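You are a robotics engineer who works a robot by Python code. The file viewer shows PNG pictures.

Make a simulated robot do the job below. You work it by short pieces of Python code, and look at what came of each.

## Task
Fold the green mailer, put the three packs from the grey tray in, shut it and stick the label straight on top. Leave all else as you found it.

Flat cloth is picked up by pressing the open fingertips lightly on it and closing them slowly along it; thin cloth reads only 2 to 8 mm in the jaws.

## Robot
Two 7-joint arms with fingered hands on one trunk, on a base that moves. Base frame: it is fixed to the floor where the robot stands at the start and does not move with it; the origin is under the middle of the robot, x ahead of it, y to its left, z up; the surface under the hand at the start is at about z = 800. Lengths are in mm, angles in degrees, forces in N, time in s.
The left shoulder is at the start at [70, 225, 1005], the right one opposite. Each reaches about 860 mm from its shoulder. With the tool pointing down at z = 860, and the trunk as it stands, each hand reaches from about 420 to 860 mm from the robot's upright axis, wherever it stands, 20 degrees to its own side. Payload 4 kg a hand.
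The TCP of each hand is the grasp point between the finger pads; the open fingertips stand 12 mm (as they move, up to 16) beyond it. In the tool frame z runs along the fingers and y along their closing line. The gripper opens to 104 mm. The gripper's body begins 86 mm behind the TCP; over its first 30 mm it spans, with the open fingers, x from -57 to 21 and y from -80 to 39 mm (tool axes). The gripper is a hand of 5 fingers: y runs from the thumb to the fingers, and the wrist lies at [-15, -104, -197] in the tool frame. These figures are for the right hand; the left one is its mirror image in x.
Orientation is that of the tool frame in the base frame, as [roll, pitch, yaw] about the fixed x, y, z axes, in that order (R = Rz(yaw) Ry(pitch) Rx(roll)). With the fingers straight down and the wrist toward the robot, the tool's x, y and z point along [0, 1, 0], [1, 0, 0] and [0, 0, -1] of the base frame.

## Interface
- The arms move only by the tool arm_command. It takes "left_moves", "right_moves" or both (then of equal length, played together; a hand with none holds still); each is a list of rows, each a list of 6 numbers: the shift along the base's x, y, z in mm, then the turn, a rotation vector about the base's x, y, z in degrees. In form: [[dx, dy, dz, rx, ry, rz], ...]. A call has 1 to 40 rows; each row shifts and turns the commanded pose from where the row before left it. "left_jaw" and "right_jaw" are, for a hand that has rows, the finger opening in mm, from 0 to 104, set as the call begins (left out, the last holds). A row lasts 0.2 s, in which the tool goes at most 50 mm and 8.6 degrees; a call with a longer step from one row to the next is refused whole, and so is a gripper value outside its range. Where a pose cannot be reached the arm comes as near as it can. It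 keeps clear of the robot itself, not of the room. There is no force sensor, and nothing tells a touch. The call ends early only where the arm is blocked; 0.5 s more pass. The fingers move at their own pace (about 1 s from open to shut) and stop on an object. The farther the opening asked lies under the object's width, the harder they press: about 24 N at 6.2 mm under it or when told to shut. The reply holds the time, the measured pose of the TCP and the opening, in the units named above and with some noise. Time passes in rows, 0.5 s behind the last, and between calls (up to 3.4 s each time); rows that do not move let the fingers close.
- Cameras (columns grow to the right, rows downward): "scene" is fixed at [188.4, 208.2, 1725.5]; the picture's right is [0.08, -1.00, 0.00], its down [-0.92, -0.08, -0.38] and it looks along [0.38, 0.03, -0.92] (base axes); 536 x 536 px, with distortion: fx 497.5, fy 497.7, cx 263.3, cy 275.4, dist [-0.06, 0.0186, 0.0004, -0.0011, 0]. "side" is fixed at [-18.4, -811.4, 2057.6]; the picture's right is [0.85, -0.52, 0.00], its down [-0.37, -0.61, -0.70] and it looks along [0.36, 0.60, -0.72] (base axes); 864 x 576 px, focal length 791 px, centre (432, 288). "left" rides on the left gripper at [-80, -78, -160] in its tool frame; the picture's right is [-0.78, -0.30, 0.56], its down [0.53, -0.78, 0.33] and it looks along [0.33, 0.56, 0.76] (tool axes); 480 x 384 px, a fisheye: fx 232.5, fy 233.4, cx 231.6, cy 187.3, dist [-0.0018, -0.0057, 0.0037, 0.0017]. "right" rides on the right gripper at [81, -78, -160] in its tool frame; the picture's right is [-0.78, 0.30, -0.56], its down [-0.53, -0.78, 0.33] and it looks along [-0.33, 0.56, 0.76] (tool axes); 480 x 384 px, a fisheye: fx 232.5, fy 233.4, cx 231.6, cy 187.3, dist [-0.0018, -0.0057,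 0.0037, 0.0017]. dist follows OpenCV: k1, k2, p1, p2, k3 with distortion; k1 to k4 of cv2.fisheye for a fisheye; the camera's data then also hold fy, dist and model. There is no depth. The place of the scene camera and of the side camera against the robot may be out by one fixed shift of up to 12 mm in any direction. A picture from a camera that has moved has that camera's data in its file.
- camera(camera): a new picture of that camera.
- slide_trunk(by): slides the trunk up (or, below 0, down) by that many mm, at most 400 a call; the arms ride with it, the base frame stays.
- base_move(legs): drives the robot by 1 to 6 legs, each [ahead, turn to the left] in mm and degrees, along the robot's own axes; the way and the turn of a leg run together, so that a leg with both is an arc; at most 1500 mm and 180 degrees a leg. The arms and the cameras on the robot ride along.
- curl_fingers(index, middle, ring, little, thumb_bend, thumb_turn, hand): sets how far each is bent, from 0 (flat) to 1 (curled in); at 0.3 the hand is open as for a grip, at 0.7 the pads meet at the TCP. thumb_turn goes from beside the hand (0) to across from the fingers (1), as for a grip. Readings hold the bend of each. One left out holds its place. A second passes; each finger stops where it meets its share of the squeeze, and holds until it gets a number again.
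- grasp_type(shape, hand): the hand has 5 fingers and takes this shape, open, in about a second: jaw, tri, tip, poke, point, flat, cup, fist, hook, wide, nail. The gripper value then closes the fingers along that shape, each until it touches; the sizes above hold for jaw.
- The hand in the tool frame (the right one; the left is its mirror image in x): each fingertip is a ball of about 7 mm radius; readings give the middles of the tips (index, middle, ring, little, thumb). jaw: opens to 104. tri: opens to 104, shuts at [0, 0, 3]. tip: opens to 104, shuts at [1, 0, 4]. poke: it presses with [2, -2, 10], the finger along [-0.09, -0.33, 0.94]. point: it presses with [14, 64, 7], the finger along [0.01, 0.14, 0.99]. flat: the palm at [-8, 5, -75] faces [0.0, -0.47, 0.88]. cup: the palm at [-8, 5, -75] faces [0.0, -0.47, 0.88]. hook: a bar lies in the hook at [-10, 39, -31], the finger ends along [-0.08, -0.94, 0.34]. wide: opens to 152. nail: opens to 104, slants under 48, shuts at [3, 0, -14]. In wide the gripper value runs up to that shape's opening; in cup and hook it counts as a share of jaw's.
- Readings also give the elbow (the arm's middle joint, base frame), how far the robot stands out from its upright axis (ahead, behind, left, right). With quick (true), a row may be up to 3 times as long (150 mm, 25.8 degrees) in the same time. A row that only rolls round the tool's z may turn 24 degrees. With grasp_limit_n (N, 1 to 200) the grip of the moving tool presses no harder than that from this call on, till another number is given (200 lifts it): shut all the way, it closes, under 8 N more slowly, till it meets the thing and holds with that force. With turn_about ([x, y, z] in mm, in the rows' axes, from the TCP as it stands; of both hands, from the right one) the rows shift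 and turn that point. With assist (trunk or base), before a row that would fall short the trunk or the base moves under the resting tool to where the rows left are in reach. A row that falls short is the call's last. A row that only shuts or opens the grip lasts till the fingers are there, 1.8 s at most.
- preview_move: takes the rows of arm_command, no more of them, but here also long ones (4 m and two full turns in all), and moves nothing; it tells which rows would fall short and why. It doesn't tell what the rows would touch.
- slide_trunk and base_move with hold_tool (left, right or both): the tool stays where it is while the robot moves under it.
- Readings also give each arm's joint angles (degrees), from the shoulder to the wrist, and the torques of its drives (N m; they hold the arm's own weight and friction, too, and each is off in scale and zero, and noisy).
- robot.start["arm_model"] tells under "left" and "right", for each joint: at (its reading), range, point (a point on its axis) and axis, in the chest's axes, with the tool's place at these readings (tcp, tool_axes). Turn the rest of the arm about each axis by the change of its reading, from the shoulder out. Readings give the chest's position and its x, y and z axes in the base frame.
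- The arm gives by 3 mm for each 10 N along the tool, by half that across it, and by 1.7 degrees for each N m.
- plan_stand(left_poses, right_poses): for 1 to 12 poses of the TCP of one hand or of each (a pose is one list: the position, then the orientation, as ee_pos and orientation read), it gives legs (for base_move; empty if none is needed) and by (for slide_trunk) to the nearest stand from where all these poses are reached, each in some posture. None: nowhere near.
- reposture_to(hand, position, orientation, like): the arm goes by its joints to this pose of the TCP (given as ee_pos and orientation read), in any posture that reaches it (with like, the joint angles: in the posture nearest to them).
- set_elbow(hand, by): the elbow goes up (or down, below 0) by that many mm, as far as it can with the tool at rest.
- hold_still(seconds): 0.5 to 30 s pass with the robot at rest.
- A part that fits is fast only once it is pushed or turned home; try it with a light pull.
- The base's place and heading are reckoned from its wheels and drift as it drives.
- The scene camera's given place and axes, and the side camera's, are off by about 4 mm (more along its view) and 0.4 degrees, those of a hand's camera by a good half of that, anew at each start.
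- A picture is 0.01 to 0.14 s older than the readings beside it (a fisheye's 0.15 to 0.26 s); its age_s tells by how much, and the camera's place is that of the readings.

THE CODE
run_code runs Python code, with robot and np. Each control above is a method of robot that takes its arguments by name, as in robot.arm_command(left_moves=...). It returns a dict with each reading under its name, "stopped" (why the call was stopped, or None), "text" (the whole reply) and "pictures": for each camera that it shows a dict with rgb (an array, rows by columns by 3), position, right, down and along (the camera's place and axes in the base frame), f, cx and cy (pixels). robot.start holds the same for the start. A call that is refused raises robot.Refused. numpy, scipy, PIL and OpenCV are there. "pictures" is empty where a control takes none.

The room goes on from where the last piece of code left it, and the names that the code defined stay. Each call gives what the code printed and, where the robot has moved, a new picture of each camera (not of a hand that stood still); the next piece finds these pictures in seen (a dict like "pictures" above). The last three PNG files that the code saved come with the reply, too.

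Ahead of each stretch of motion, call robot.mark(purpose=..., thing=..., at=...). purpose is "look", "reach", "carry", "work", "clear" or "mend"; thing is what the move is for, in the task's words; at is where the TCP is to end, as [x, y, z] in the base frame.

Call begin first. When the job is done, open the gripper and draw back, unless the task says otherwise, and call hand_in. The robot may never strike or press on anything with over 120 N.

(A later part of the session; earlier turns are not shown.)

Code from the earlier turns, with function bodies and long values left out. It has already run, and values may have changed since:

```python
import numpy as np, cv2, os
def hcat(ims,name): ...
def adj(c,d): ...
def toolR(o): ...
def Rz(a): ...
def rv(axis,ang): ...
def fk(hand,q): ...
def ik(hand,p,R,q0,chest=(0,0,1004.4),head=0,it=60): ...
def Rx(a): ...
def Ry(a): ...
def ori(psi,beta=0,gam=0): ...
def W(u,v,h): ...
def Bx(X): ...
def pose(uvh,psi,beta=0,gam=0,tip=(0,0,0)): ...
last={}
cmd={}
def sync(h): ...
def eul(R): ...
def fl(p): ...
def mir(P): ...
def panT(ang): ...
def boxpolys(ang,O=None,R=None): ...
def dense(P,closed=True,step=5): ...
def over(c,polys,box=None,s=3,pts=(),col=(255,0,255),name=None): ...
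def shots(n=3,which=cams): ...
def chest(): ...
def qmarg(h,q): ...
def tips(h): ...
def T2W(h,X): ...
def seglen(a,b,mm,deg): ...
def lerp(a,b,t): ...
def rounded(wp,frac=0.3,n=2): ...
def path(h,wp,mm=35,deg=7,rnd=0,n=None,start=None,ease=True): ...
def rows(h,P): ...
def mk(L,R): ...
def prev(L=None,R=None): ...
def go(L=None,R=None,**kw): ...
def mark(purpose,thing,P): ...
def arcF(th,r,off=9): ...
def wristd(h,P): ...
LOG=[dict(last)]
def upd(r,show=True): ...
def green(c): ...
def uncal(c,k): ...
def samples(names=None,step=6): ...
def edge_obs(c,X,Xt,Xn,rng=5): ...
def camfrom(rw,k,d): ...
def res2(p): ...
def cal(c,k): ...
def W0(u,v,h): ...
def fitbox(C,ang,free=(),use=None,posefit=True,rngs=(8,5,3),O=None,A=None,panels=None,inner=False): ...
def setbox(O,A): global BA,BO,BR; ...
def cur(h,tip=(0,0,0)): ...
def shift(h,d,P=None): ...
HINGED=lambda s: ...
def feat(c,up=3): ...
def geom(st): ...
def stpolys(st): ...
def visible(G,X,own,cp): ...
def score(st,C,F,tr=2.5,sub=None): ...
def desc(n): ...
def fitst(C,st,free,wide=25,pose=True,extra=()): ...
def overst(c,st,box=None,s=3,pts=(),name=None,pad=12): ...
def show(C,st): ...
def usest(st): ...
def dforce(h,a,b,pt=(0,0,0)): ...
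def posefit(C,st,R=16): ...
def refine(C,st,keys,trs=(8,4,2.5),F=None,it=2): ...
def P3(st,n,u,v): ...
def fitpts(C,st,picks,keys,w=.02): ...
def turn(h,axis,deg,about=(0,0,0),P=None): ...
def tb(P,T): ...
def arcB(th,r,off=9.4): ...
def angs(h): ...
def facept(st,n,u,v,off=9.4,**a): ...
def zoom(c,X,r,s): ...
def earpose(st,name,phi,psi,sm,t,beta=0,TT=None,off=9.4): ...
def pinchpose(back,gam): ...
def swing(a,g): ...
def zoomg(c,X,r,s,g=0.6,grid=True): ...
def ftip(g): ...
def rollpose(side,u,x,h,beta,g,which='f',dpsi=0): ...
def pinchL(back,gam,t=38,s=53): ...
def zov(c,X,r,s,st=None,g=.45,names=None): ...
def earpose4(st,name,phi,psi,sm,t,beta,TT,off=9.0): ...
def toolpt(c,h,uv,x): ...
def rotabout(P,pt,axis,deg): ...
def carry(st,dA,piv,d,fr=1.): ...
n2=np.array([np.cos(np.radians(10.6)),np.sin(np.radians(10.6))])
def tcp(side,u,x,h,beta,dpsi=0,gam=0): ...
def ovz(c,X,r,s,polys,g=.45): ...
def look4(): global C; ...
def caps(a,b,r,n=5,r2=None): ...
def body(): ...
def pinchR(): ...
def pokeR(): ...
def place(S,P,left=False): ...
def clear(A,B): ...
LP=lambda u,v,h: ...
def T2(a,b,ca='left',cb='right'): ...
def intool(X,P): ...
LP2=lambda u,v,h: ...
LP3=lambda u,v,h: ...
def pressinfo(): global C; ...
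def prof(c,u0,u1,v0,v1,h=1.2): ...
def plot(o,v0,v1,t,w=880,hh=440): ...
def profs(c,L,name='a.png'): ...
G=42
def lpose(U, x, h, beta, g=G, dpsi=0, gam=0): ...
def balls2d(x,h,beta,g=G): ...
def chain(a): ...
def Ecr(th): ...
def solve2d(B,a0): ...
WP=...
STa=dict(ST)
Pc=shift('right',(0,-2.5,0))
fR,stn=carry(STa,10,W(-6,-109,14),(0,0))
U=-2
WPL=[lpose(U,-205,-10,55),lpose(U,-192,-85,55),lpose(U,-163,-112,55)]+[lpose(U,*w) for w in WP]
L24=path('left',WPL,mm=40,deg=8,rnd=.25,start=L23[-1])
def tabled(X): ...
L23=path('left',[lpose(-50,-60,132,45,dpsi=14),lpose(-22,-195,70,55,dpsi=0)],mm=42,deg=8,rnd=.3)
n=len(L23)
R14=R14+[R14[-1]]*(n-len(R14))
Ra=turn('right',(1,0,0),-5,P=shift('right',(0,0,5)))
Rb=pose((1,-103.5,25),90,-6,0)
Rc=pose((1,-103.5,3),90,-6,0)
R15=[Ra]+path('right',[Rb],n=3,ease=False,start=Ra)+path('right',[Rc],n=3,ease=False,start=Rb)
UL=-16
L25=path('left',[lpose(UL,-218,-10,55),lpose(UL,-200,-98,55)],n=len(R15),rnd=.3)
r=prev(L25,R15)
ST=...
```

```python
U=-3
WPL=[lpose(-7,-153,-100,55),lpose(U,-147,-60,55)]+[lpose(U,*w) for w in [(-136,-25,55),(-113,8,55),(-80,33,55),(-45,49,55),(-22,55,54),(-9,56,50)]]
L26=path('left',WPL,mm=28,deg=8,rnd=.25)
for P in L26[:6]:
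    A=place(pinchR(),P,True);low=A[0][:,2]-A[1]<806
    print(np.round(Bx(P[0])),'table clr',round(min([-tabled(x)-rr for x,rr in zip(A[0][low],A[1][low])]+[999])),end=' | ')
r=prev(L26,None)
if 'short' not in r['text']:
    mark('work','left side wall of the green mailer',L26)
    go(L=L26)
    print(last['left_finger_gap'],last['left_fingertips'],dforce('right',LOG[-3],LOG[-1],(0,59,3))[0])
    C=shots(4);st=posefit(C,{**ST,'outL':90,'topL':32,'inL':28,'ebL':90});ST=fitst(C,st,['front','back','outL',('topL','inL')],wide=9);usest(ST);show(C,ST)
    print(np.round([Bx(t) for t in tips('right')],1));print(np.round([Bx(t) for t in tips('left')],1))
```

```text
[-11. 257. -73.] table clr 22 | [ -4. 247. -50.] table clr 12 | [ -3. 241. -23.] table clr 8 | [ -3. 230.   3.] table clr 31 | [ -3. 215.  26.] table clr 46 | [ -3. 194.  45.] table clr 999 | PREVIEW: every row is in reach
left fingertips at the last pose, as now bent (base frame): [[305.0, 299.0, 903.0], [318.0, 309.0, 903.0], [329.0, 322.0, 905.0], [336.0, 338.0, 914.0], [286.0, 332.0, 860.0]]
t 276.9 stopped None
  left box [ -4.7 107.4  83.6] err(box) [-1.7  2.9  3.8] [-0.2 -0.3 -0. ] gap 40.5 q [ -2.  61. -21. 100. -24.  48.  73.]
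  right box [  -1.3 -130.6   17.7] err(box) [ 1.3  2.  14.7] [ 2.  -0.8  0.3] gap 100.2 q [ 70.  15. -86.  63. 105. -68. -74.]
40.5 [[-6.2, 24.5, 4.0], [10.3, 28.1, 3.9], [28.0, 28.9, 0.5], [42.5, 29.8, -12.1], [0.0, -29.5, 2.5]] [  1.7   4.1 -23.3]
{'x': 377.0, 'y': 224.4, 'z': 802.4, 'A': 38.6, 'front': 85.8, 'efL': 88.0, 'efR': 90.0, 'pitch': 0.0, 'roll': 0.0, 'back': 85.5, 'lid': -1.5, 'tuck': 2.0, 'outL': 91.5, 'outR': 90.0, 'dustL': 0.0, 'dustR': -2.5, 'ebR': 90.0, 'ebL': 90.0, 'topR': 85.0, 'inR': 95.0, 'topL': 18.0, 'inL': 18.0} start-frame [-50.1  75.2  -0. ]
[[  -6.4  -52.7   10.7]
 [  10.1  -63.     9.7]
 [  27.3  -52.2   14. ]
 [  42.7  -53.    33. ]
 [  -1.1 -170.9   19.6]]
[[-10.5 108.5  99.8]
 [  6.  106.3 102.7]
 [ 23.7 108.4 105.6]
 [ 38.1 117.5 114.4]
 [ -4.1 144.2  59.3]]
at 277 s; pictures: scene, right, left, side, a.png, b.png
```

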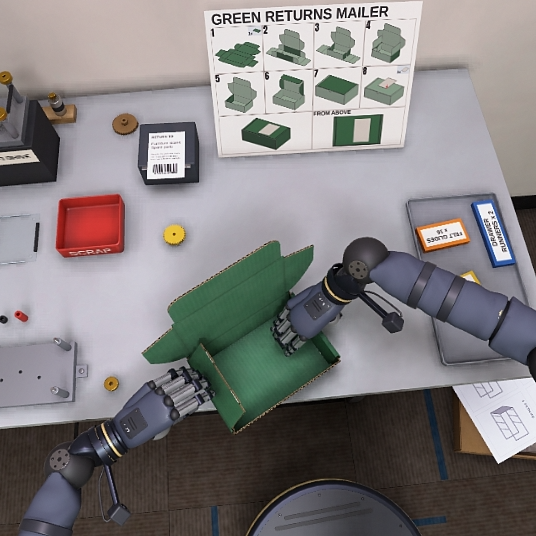

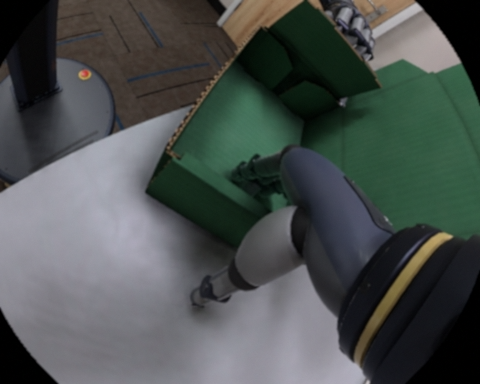

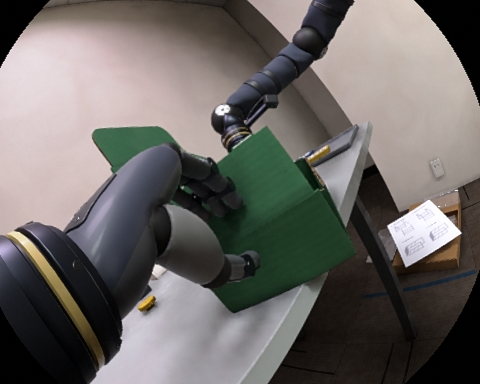

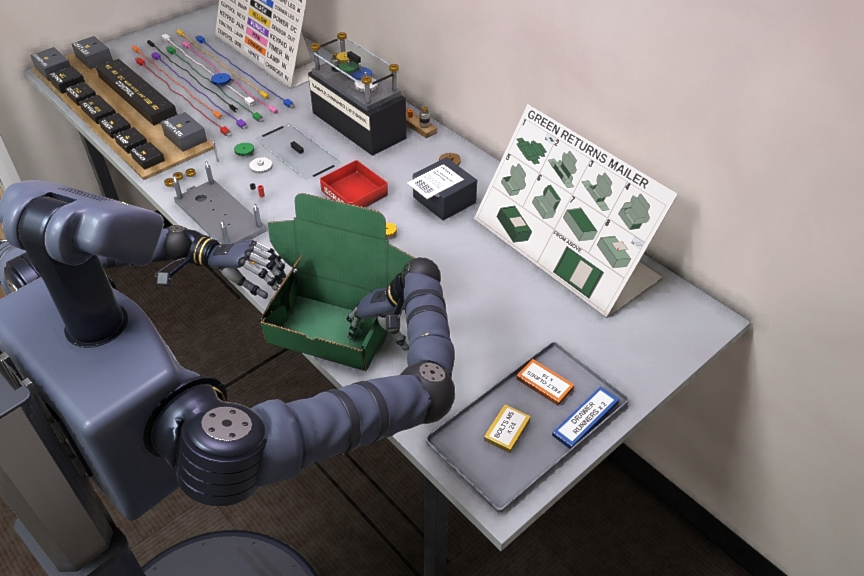

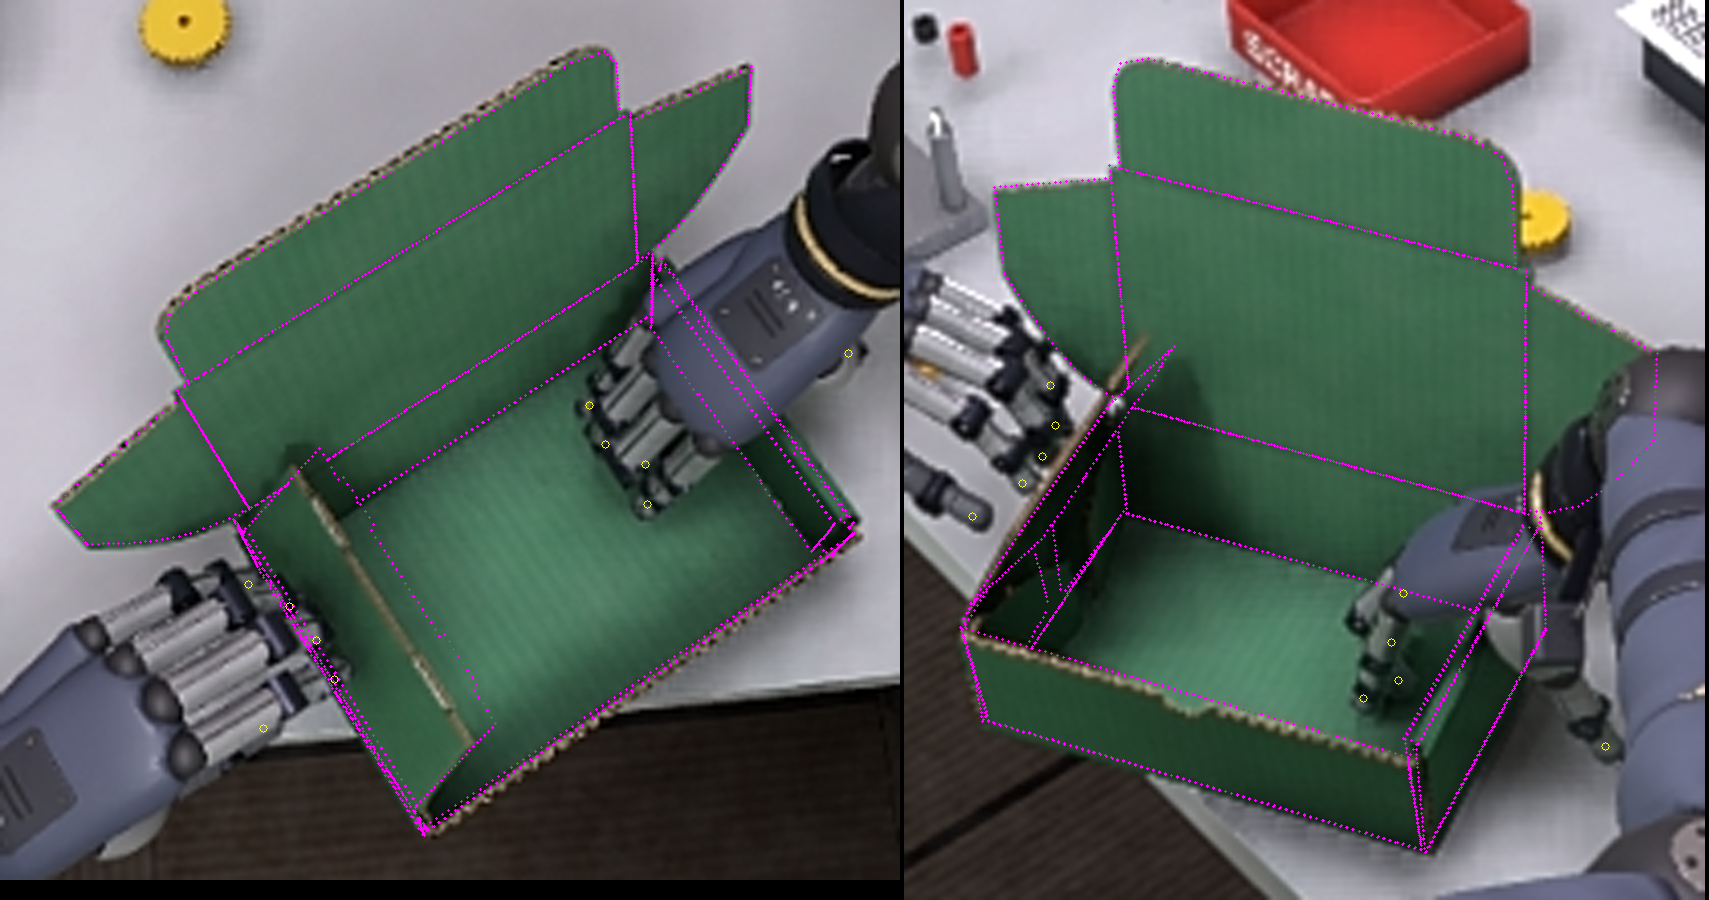

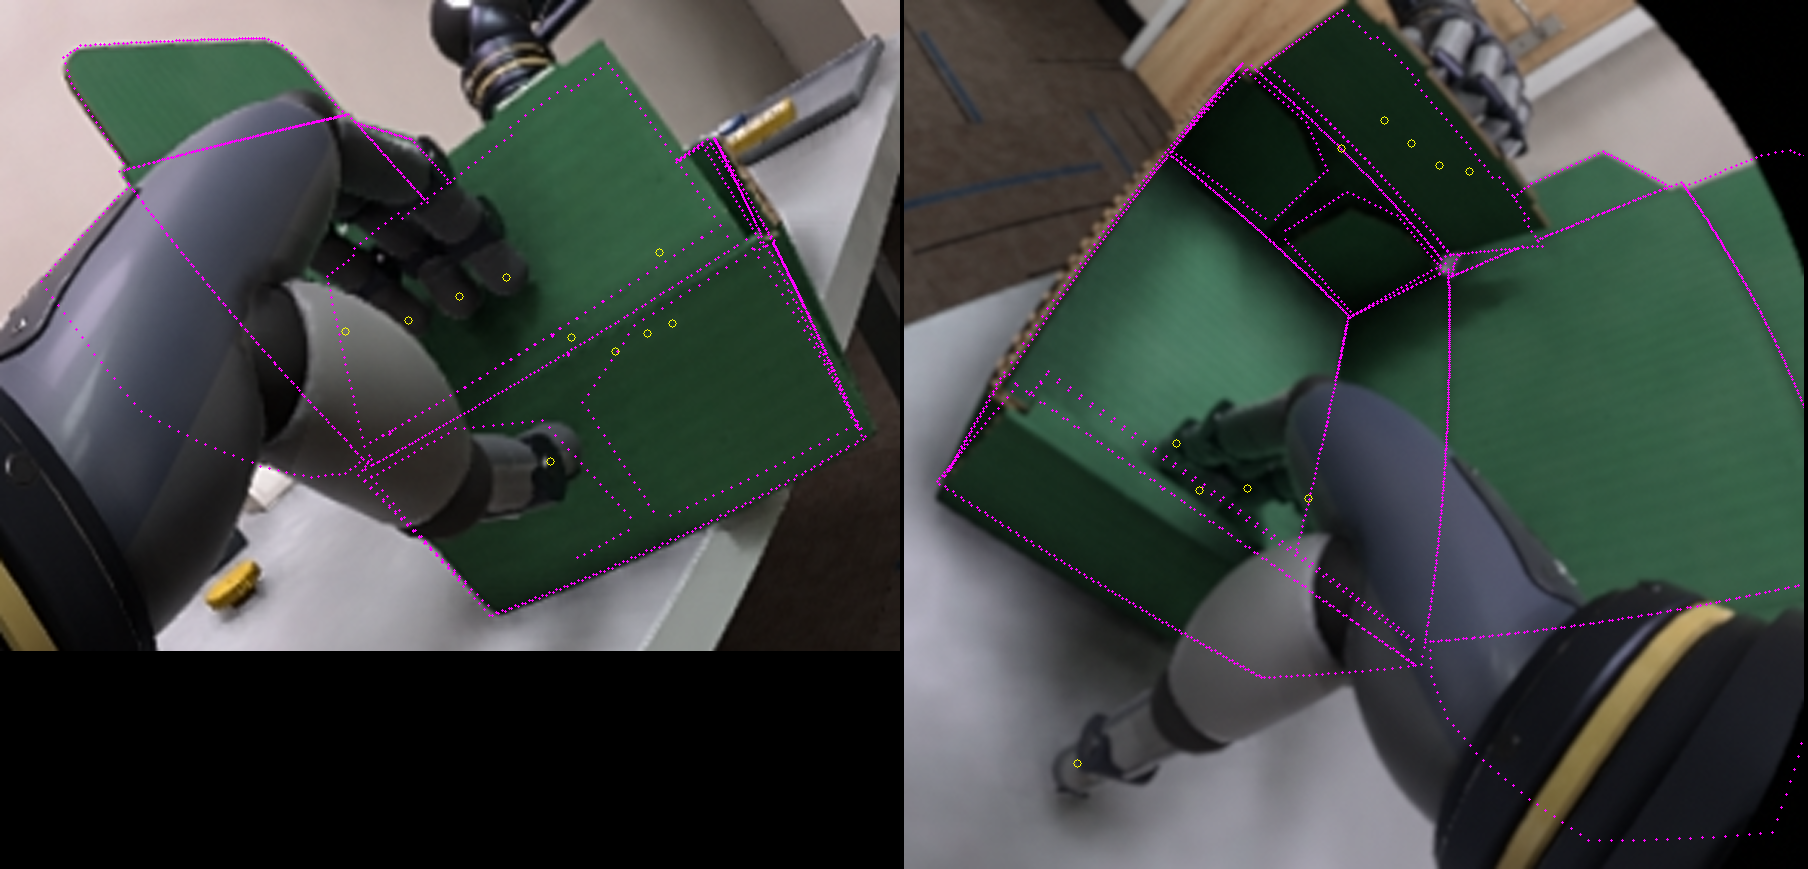

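```python
U=-2
WPL=[lpose(U,*w) for w in [(-20,53,52),(-7,52,46),(-5.5,51,32),(-5.5,43,15),(-5.5,35,7)]]
L27=path('left',WPL,mm=18,deg=7.5,rnd=.25)
r=prev(L27,None)
if 'short' not in r['text']:
    mark('work','left side wall of the green mailer',L27)
    go(L=L27)
    print(last['left_finger_gap'],last['left_fingertips'],dforce('left',LOG[-2],LOG[-1],(0,28,3))[0])
    C=shots(4);st=posefit(C,{**ST,'outL':90,'topL':66,'inL':66,'ebL':90});ST=fitst(C,st,['front','back','outL',('topL','inL')],wide=6);usest(ST);show(C,ST)
    print(np.round([Bx(t) for t in tips('right')],1));print(np.round([Bx(t) for t in tips('left')],1))
    hcat([zoomg(C['left'],W(-50,108,65),45,10),zoomg(C['right'],W(-10,90,45),45,10)],'c.png')
```

```text
PREVIEW: every row is in reach
left fingertips at the last pose, as now bent (base frame): [[330.0, 268.0, 845.0], [345.0, 277.0, 845.0], [358.0, 288.0, 849.0], [370.0, 297.0, 861.0], [301.0, 314.0, 839.0]]
t 279.2 stopped None
  left box [-3.1 92.8 43.9] err(box) [-1.1  3.7  2.4] [ 0.2 -0.5  0.1] gap 42.9 q [ 45.  64. -64. 111. -91.  43. 147.]
  right box [  -0.9 -106.5   12.9] err(box) [1.  6.3 9.9] [ 2.2 -0.5  0.5] gap 106.9 q [ 70.  14. -86.  62. 105. -68. -74.]
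42.9 [[-5.6, 26.9, 3.7], [11.4, 27.7, 2.8], [28.1, 24.3, 0.4], [42.5, 27.3, -12.1], [0.0, -29.5, 2.5]] [ 7.  -9.5 -3.7]
{'x': 379.2, 'y': 219.8, 'z': 802.4, 'A': 38.8, 'front': 86.8, 'efL': 88.0, 'efR': 90.0, 'pitch': 0.0, 'roll': 0.0, 'back': 85.5, 'lid': -1.5, 'tuck': 2.0, 'outL': 90.5, 'outR': 90.0, 'dustL': 0.0, 'dustR': -2.5, 'ebR': 90.0, 'ebL': 90.0, 'topR': 85.0, 'inR': 95.0, 'topL': 64.5, 'inL': 64.5} start-frame [-49.1  70.2  -0. ]
[[  -7.9  -43.1    7. ]
 [  11.5  -33.2    7.7]
 [  27.7  -42.9    9.2]
 [  43.2  -43.7   28.2]
 [  -0.6 -161.6   14.6]]
[[ -7.3  70.7  43.3]
 [  9.7  70.   44.5]
 [ 26.4  73.6  46.6]
 [ 40.6  72.1  59.5]
 [ -1.6 126.8  37.9]]
origin 232 152 scale 10
origin 239 33 scale 10
at 280 s; pictures: scene, right, left, side, a.png, b.png, c.png
```

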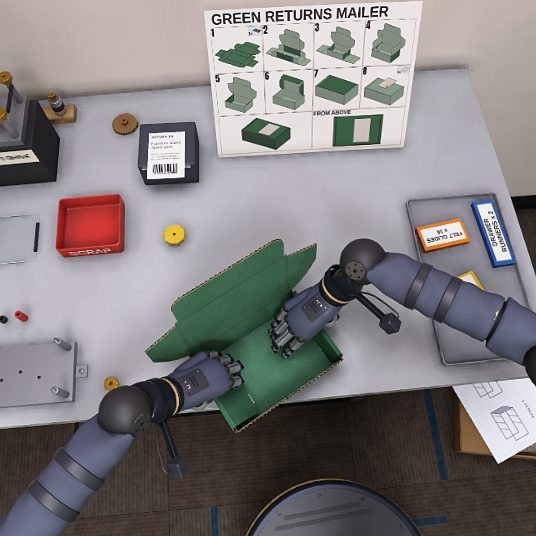

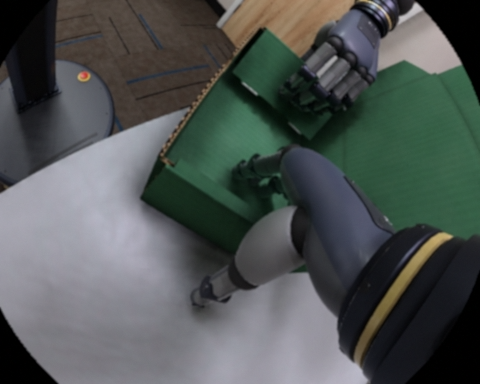

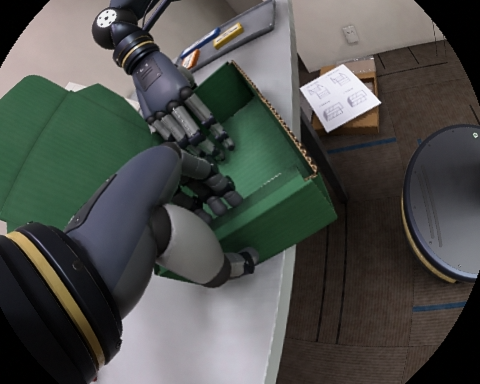

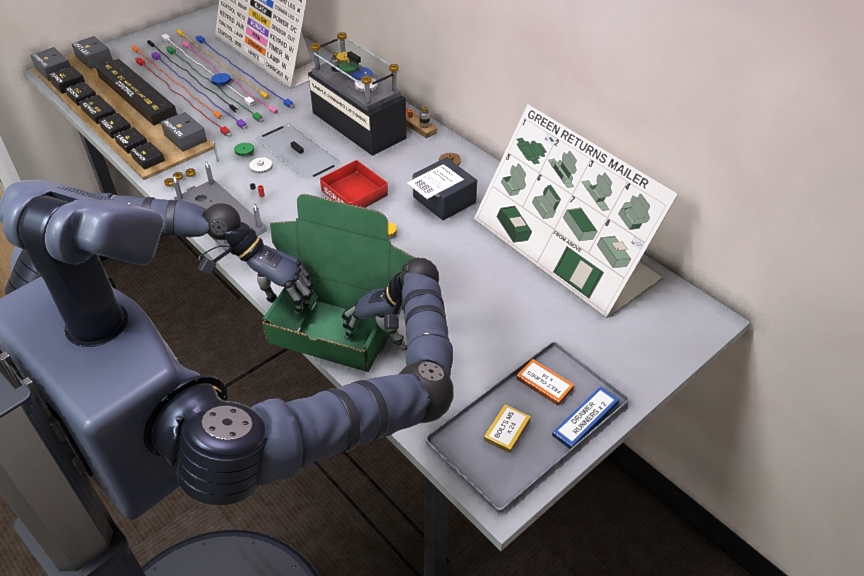

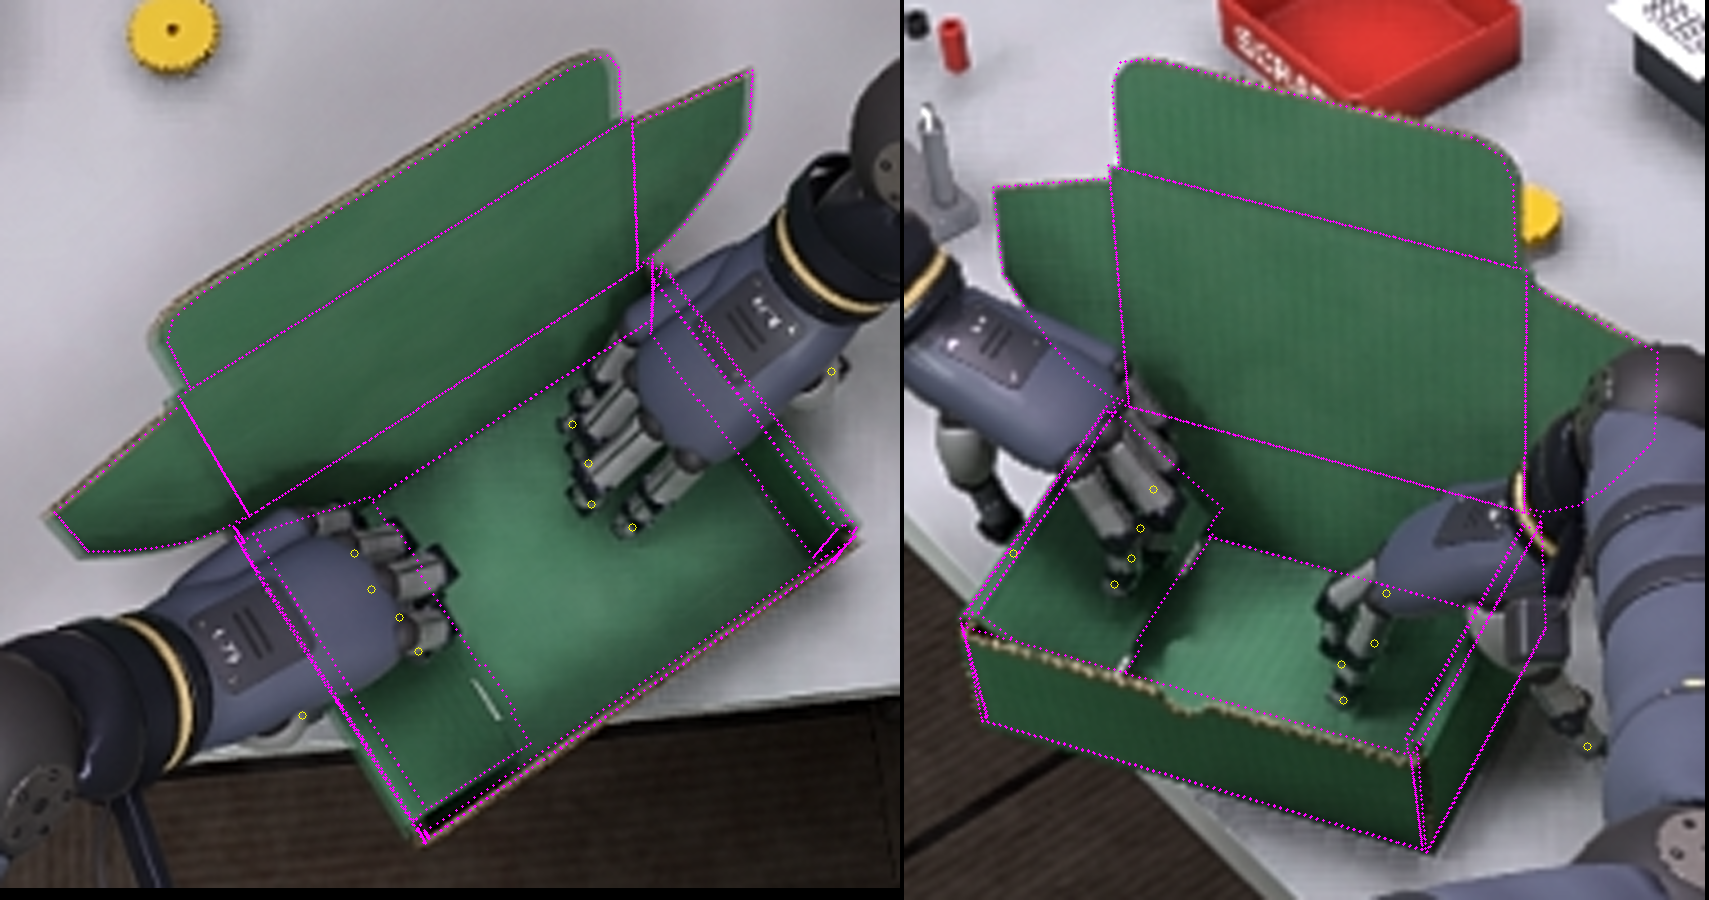

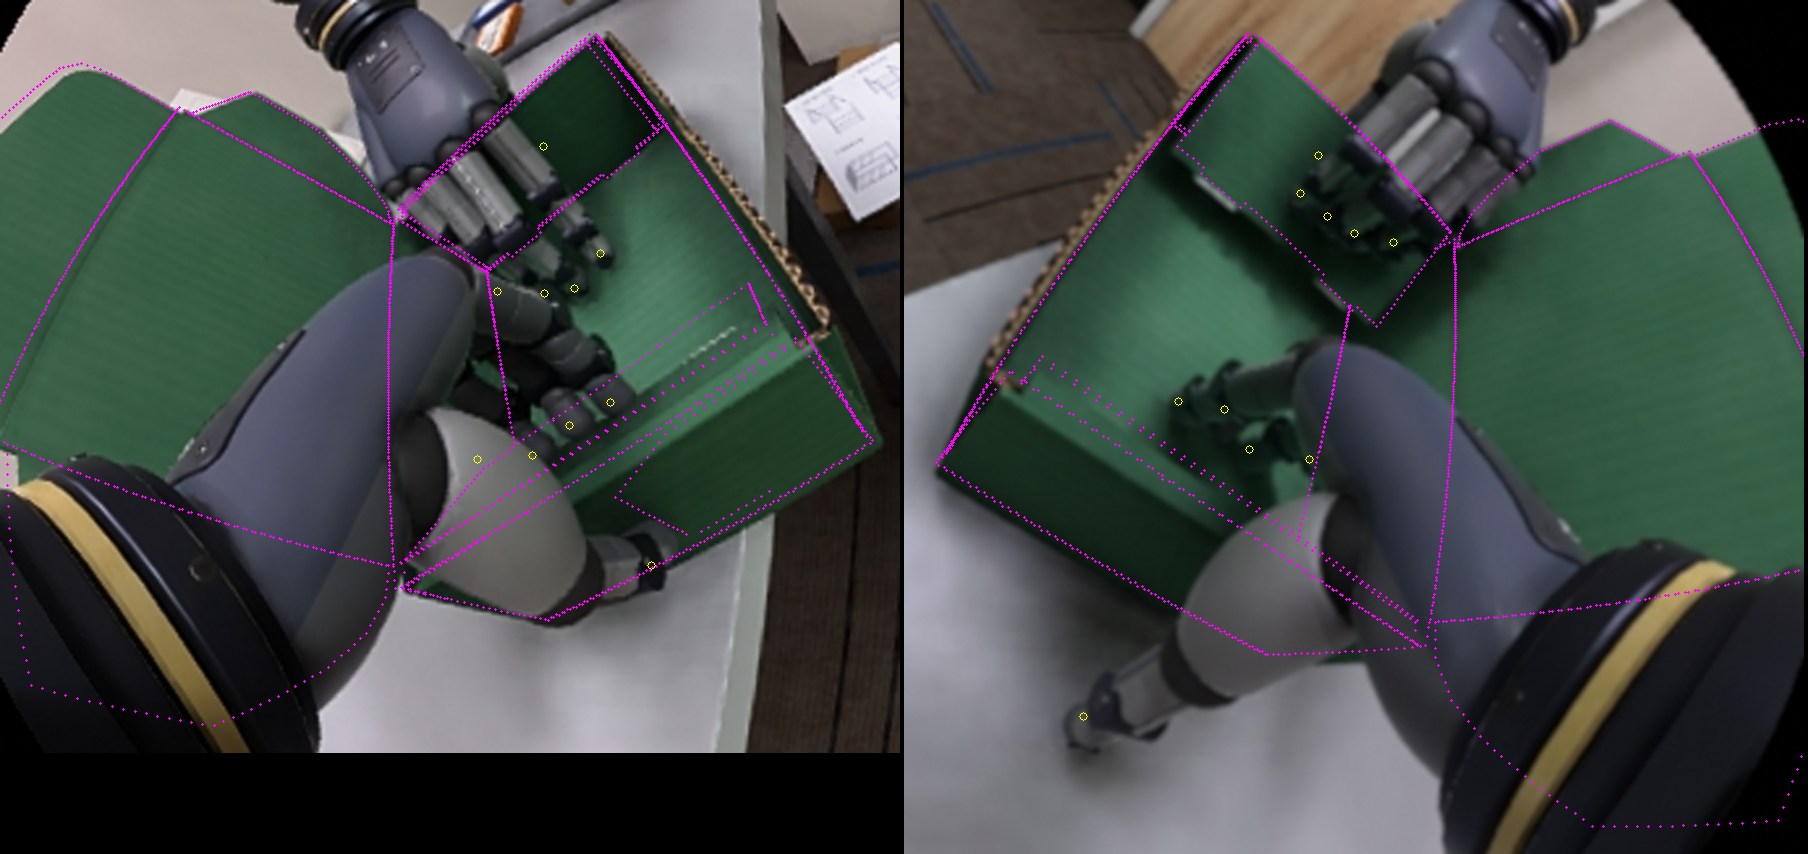

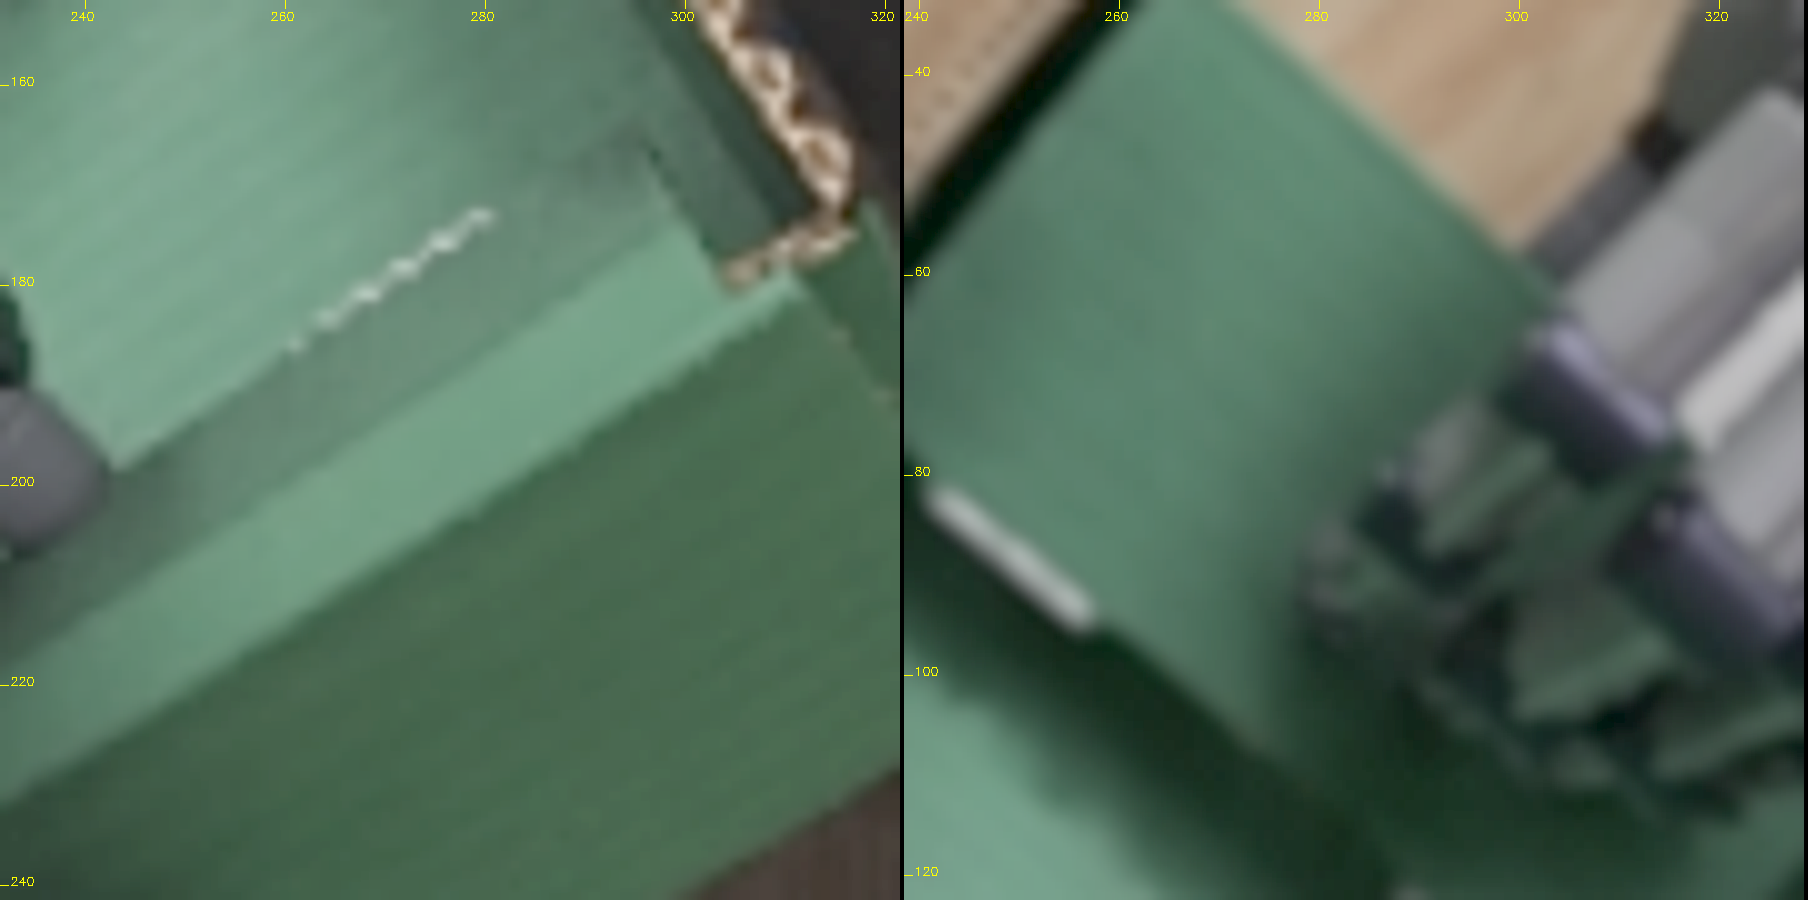

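```python
import inspect
usest(ST)
C=shots(3)
ST=fitst(C,ST,['outL','topL','inL','front','back'],wide=15)
usest(ST)
show(C,ST)
hcat([zoomg(C['scene'],W(0,0,40),130,3),zoomg(C['side'],W(0,0,40),110,3)],'c.png')
print([Bx(t).round(1) for t in tips('left')]);print([Bx(t).round(1) for t in tips('right')])
print(last)
```

```text
{'x': 379.4, 'y': 219.6, 'z': 802.4, 'A': 38.6, 'front': 86.8, 'efL': 88.0, 'efR': 90.0, 'pitch': 0.0, 'roll': 0.0, 'back': 85.5, 'lid': -1.5, 'tuck': 2.0, 'outL': 90.5, 'outR': 90.0, 'dustL': 0.0, 'dustR': -2.5, 'ebR': 90.0, 'ebL': 90.0, 'topR': 85.0, 'inR': 95.0, 'topL': 65.0, 'inL': 64.5} start-frame [-49.   69.9  -0. ]
origin 134 230 scale 3
origin 219 208 scale 3
[array([-7.5, 70.9, 43.3]), array([ 9.4, 70.3, 44.5]), array([26.1, 73.9, 46.6]), array([40.4, 72.5, 59.5]), array([ -2. , 127.1,  37.9])]
[array([ -7.8, -42.8,   7. ]), array([ 11.6, -32.9,   7.7]), array([ 27.8, -42.5,   9.2]), array([ 43.4, -43.3,  28.2]), array([  -0.1, -161.4,   14.6])]
{'stopped': None, 'text': "time_s: 279.2\nleft_ee_pos: [316.6, 295.0, 846.3]\nleft_orientation: [173.2, -0.5, 38.7]\nleft_finger_gap: 42.9\nleft_shape: jaw\nleft_bend: [0.55, 0.54, 0.57, 0.57, 0.53, 1.0]\nleft_fingertips: [[-5.6, 26.9, 3.7], [11.4, 27.7, 2.8], [28.1, 24.3, 0.4], [42.5, 27.3, -12.1], [0.0, -29.5, 2.5]]\nleft_joint angles: [45.3, 63.9, -63.9, 111.4, -91.0, 43.4, 147.4]\nleft_joint torques: [9.84, 5.23, 9.48, 3.59, 0.41, -1.46, -0.04]\nleft_elbow: [-26.6, 537.5, 1076.2]\nright_ee_pos: [442.8, 140.7, 815.3]\nright_orientation: [-176.2, 0.5, -141.1]\nright_finger_gap: 106.9\nright_shape: wide\nright_bend: [0.31, 0.25, 0.3, 0.3, 0.28, 0.97]\nright_fingertips: [[7.8, 58.7, 1.9], [-11.6, 68.5, 0.7], [-27.8, 58.7, 0.0], [-43.5, 56.6, -18.7], [0.6, -60.1, 2.3]]\nright_joint angles: [70.1, 14.3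, -85.6, 62.4, 105.3, -68.2, -73.9]\nright_joint torques: [11.31, 4.3, 0.38, -1.15, -2.42, -0.77, -0.2]\nright_elbow: [360.7, -185.8, 1077.1]\nleft joints allow a turn about the tool's z of: [340.0, -10.0]\ntrunk travel left (down, up): [-679.0, 261.0]\nrobot x, y, heading: [-74.9, -10.8, 15.3]\nstands out: [648.0, 270.0, 589.0, 357.0]\nchest position: [-79.2, -10.2, 1183.3]\nchest axes: [[0.965, 0.2621, 0.0022], [-0.2621, 0.965, -0.0007], [-0.0023, 0.0001, 1.0]]", 'time_s': 279.2, 'left_ee_pos': [316.6, 295.0, 846.3], 'left_orientation': [173.2, -0.5, 38.7], 'left_finger_gap': 42.9, 'left_shape': 'jaw', 'left_bend': [0.55, 0.54, 0.57, 0.57, 0.53, 1.0], 'left_fingertips': [[-5.6, 26.9, 3.7], [11.4, 27.7, 2.8], [28.1, 24.3, 0.4], [42.5, 27.3, -12.1], [0.0, -29.5, 2.5]], 'left_joint angles': [45.3, 63.9, -63.9, 111.4, -91.0, 43.4, 147.4], 'left_joint torques': [9.84, 5.23, 9.48, 3.59, 0.41, -1.46, -0.04], 'left_elbow': [-26.6, 537.5, 1076.2], 'right_ee_pos': [442.8, 140.7, 815.3], 'right_orientation': [-176.2, 0.5, -141.1], 'right_finger_gap': 106.9, 'right_shape': 'wide', 'right_bend': [0.31, 0.25, 0.3, 0.3, 0.28, 0.97], 'right_fingertips': [[7.8, 58.7, 1.9], [-11.6, 68.5, 0.7], [-27.8, 58.7, 0.0], [-43.5, 56.6, -18.7], [0.6, -60.1, 2.3]], 'right_joint angles': [70.1, 14.3, -85.6, 62.4, 105.3, -68.2, -73.9], 'right_joint torques': [11.31, 4.3, 0.38, -1.15, -2.42, -0.77, -0.2], 'right_elbow': [360.7, -185.8, 1077.1], 'trunk travel left (down, up)': [-679.0, 261.0], 'robot x, y, heading': [-74.9, -10.8, 15.3], 'stands out': [648.0, 270.0, 589.0, 357.0], 'chest position': [-79.2, -10.2, 1183.3], 'chest axes': [[0.965, 0.2621, 0.0022], [-0.2621, 0.965, -0.0007], [-0.0023, 0.0001, 1.0]], "left joints allow a turn about the tool's z of": [340.0, -10.0], "right joints allow a turn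 about the tool's z of": [220.0, -50.0], 'taken': '', 'stopped in row 4 (left hand)': 'the arm was blocked; the commanded pose is now the measured one'}
at 280 s; pictures: a.png, b.png, c.png
```

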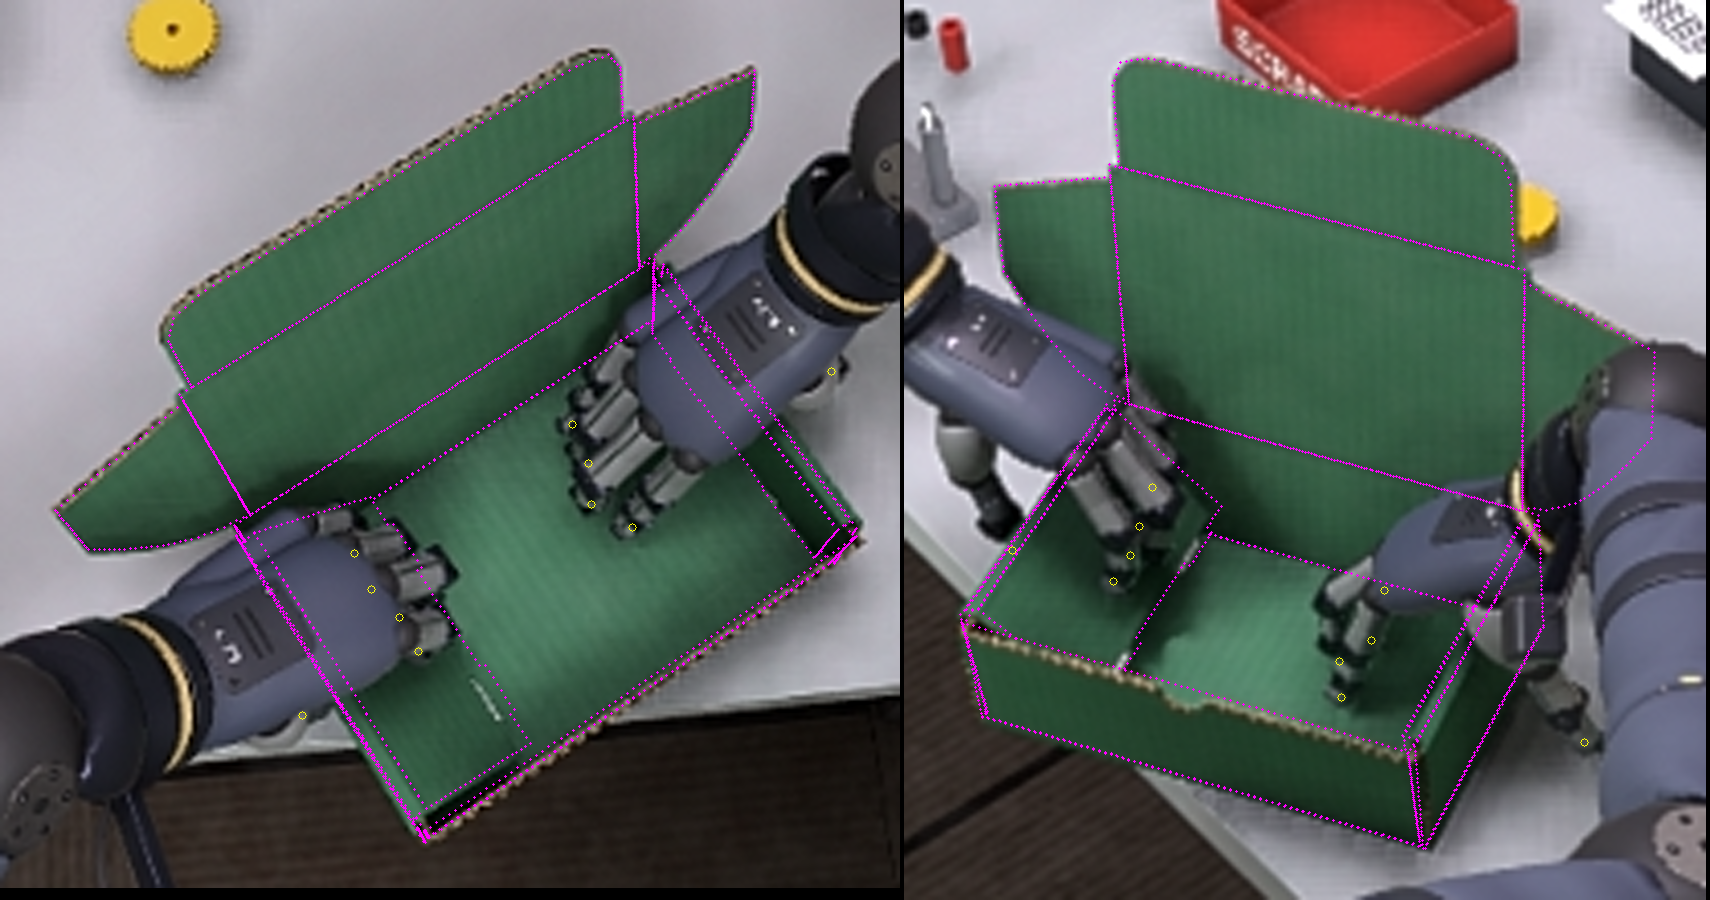

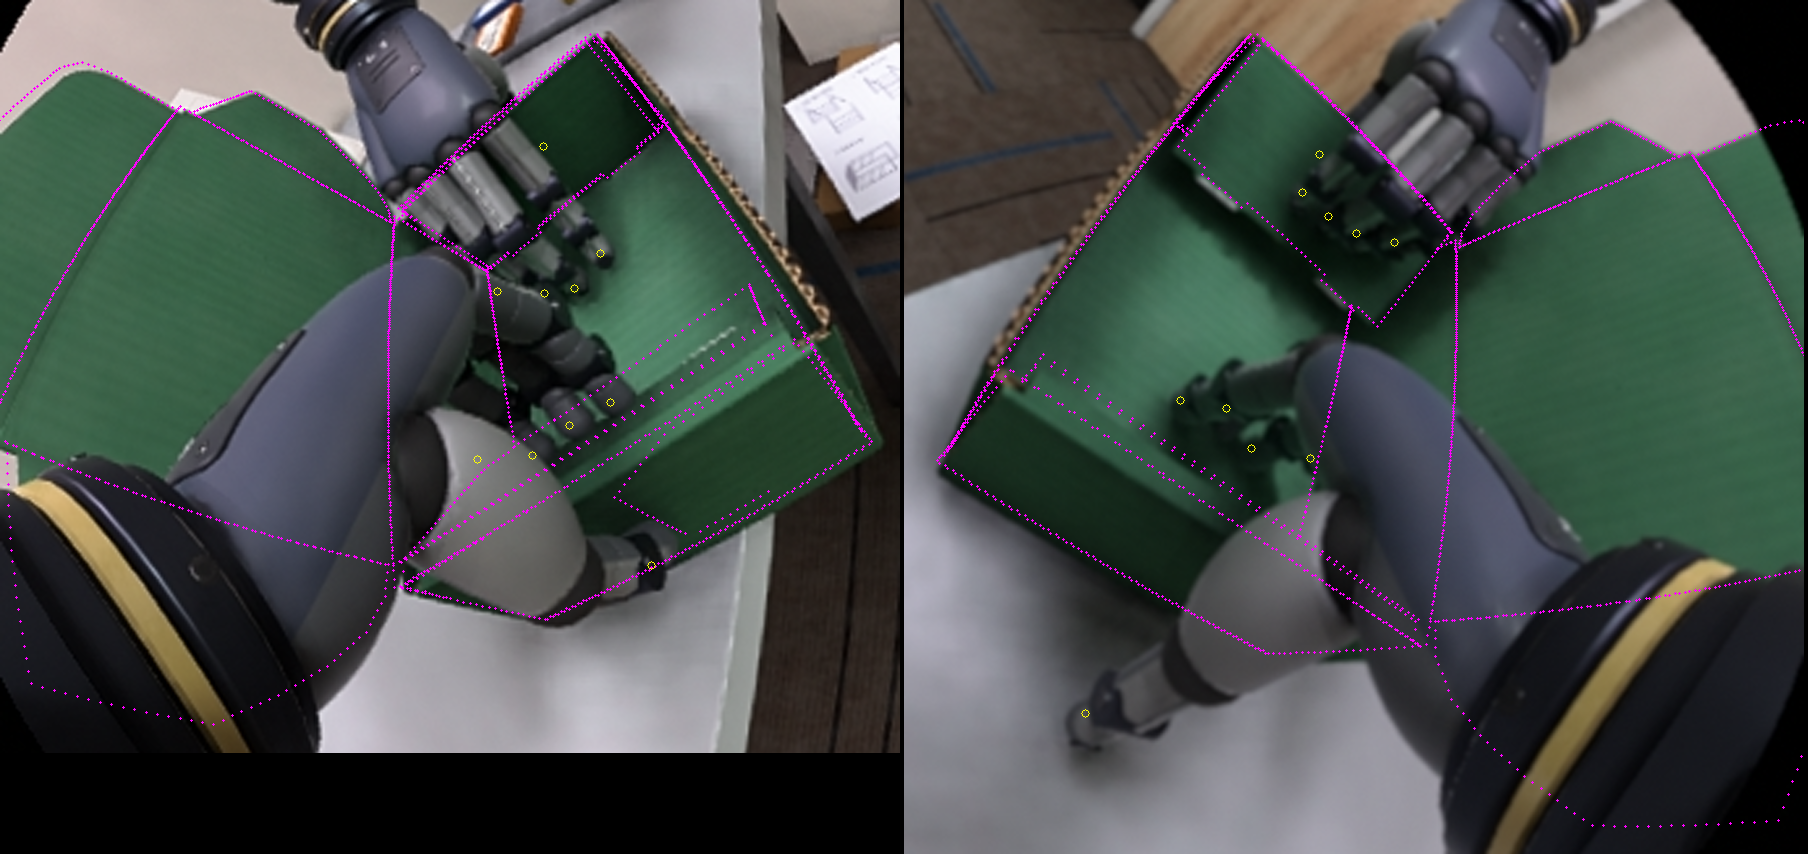

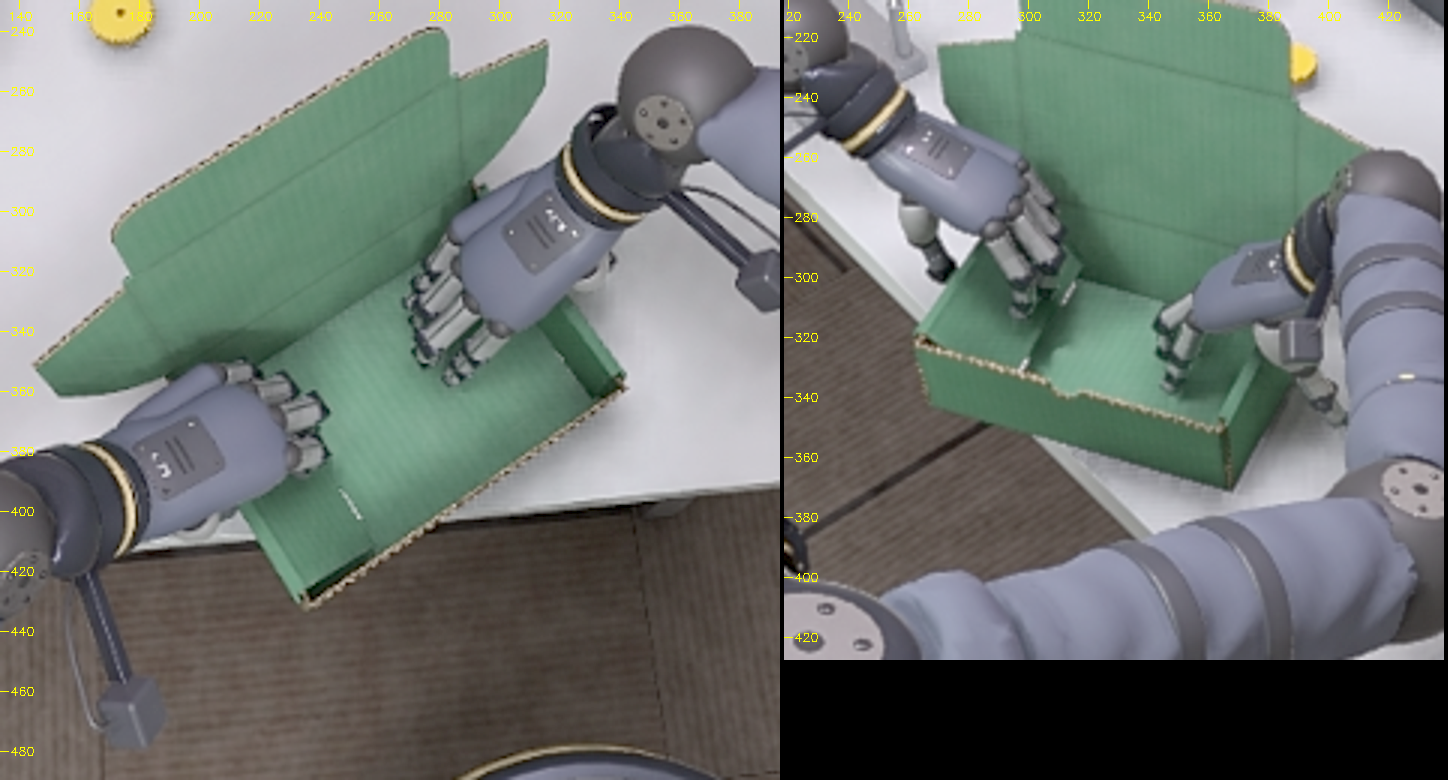

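```python
print(tabled(W(0,111,0)),tabled(W(30,111,0)),tabled(W(0,0,0)),tabled(W(-71,111,0)))
print(angs('left'), Bx(cmd['left'][0]), Bx(np.array(last['left_ee_pos'])))
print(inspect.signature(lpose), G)
P1=lpose(-2,-7.5,26,4,g=24)
print(Bx(P1[0]))
L=path('left',[P1],n=4)
P2=lpose(-2,-5.5,14,0,g=4); print(Bx(P2[0]))
r=prev(L+path('left',[P2],n=4,start=P1))
```

```text
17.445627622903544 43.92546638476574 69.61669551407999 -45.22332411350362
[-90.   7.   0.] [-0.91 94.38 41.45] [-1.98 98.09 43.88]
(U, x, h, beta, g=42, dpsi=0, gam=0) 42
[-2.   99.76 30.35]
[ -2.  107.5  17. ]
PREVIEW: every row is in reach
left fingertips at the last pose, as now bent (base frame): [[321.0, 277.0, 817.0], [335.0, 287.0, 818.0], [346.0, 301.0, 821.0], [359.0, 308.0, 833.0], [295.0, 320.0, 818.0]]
at 280 s; pictures: scene, side
```

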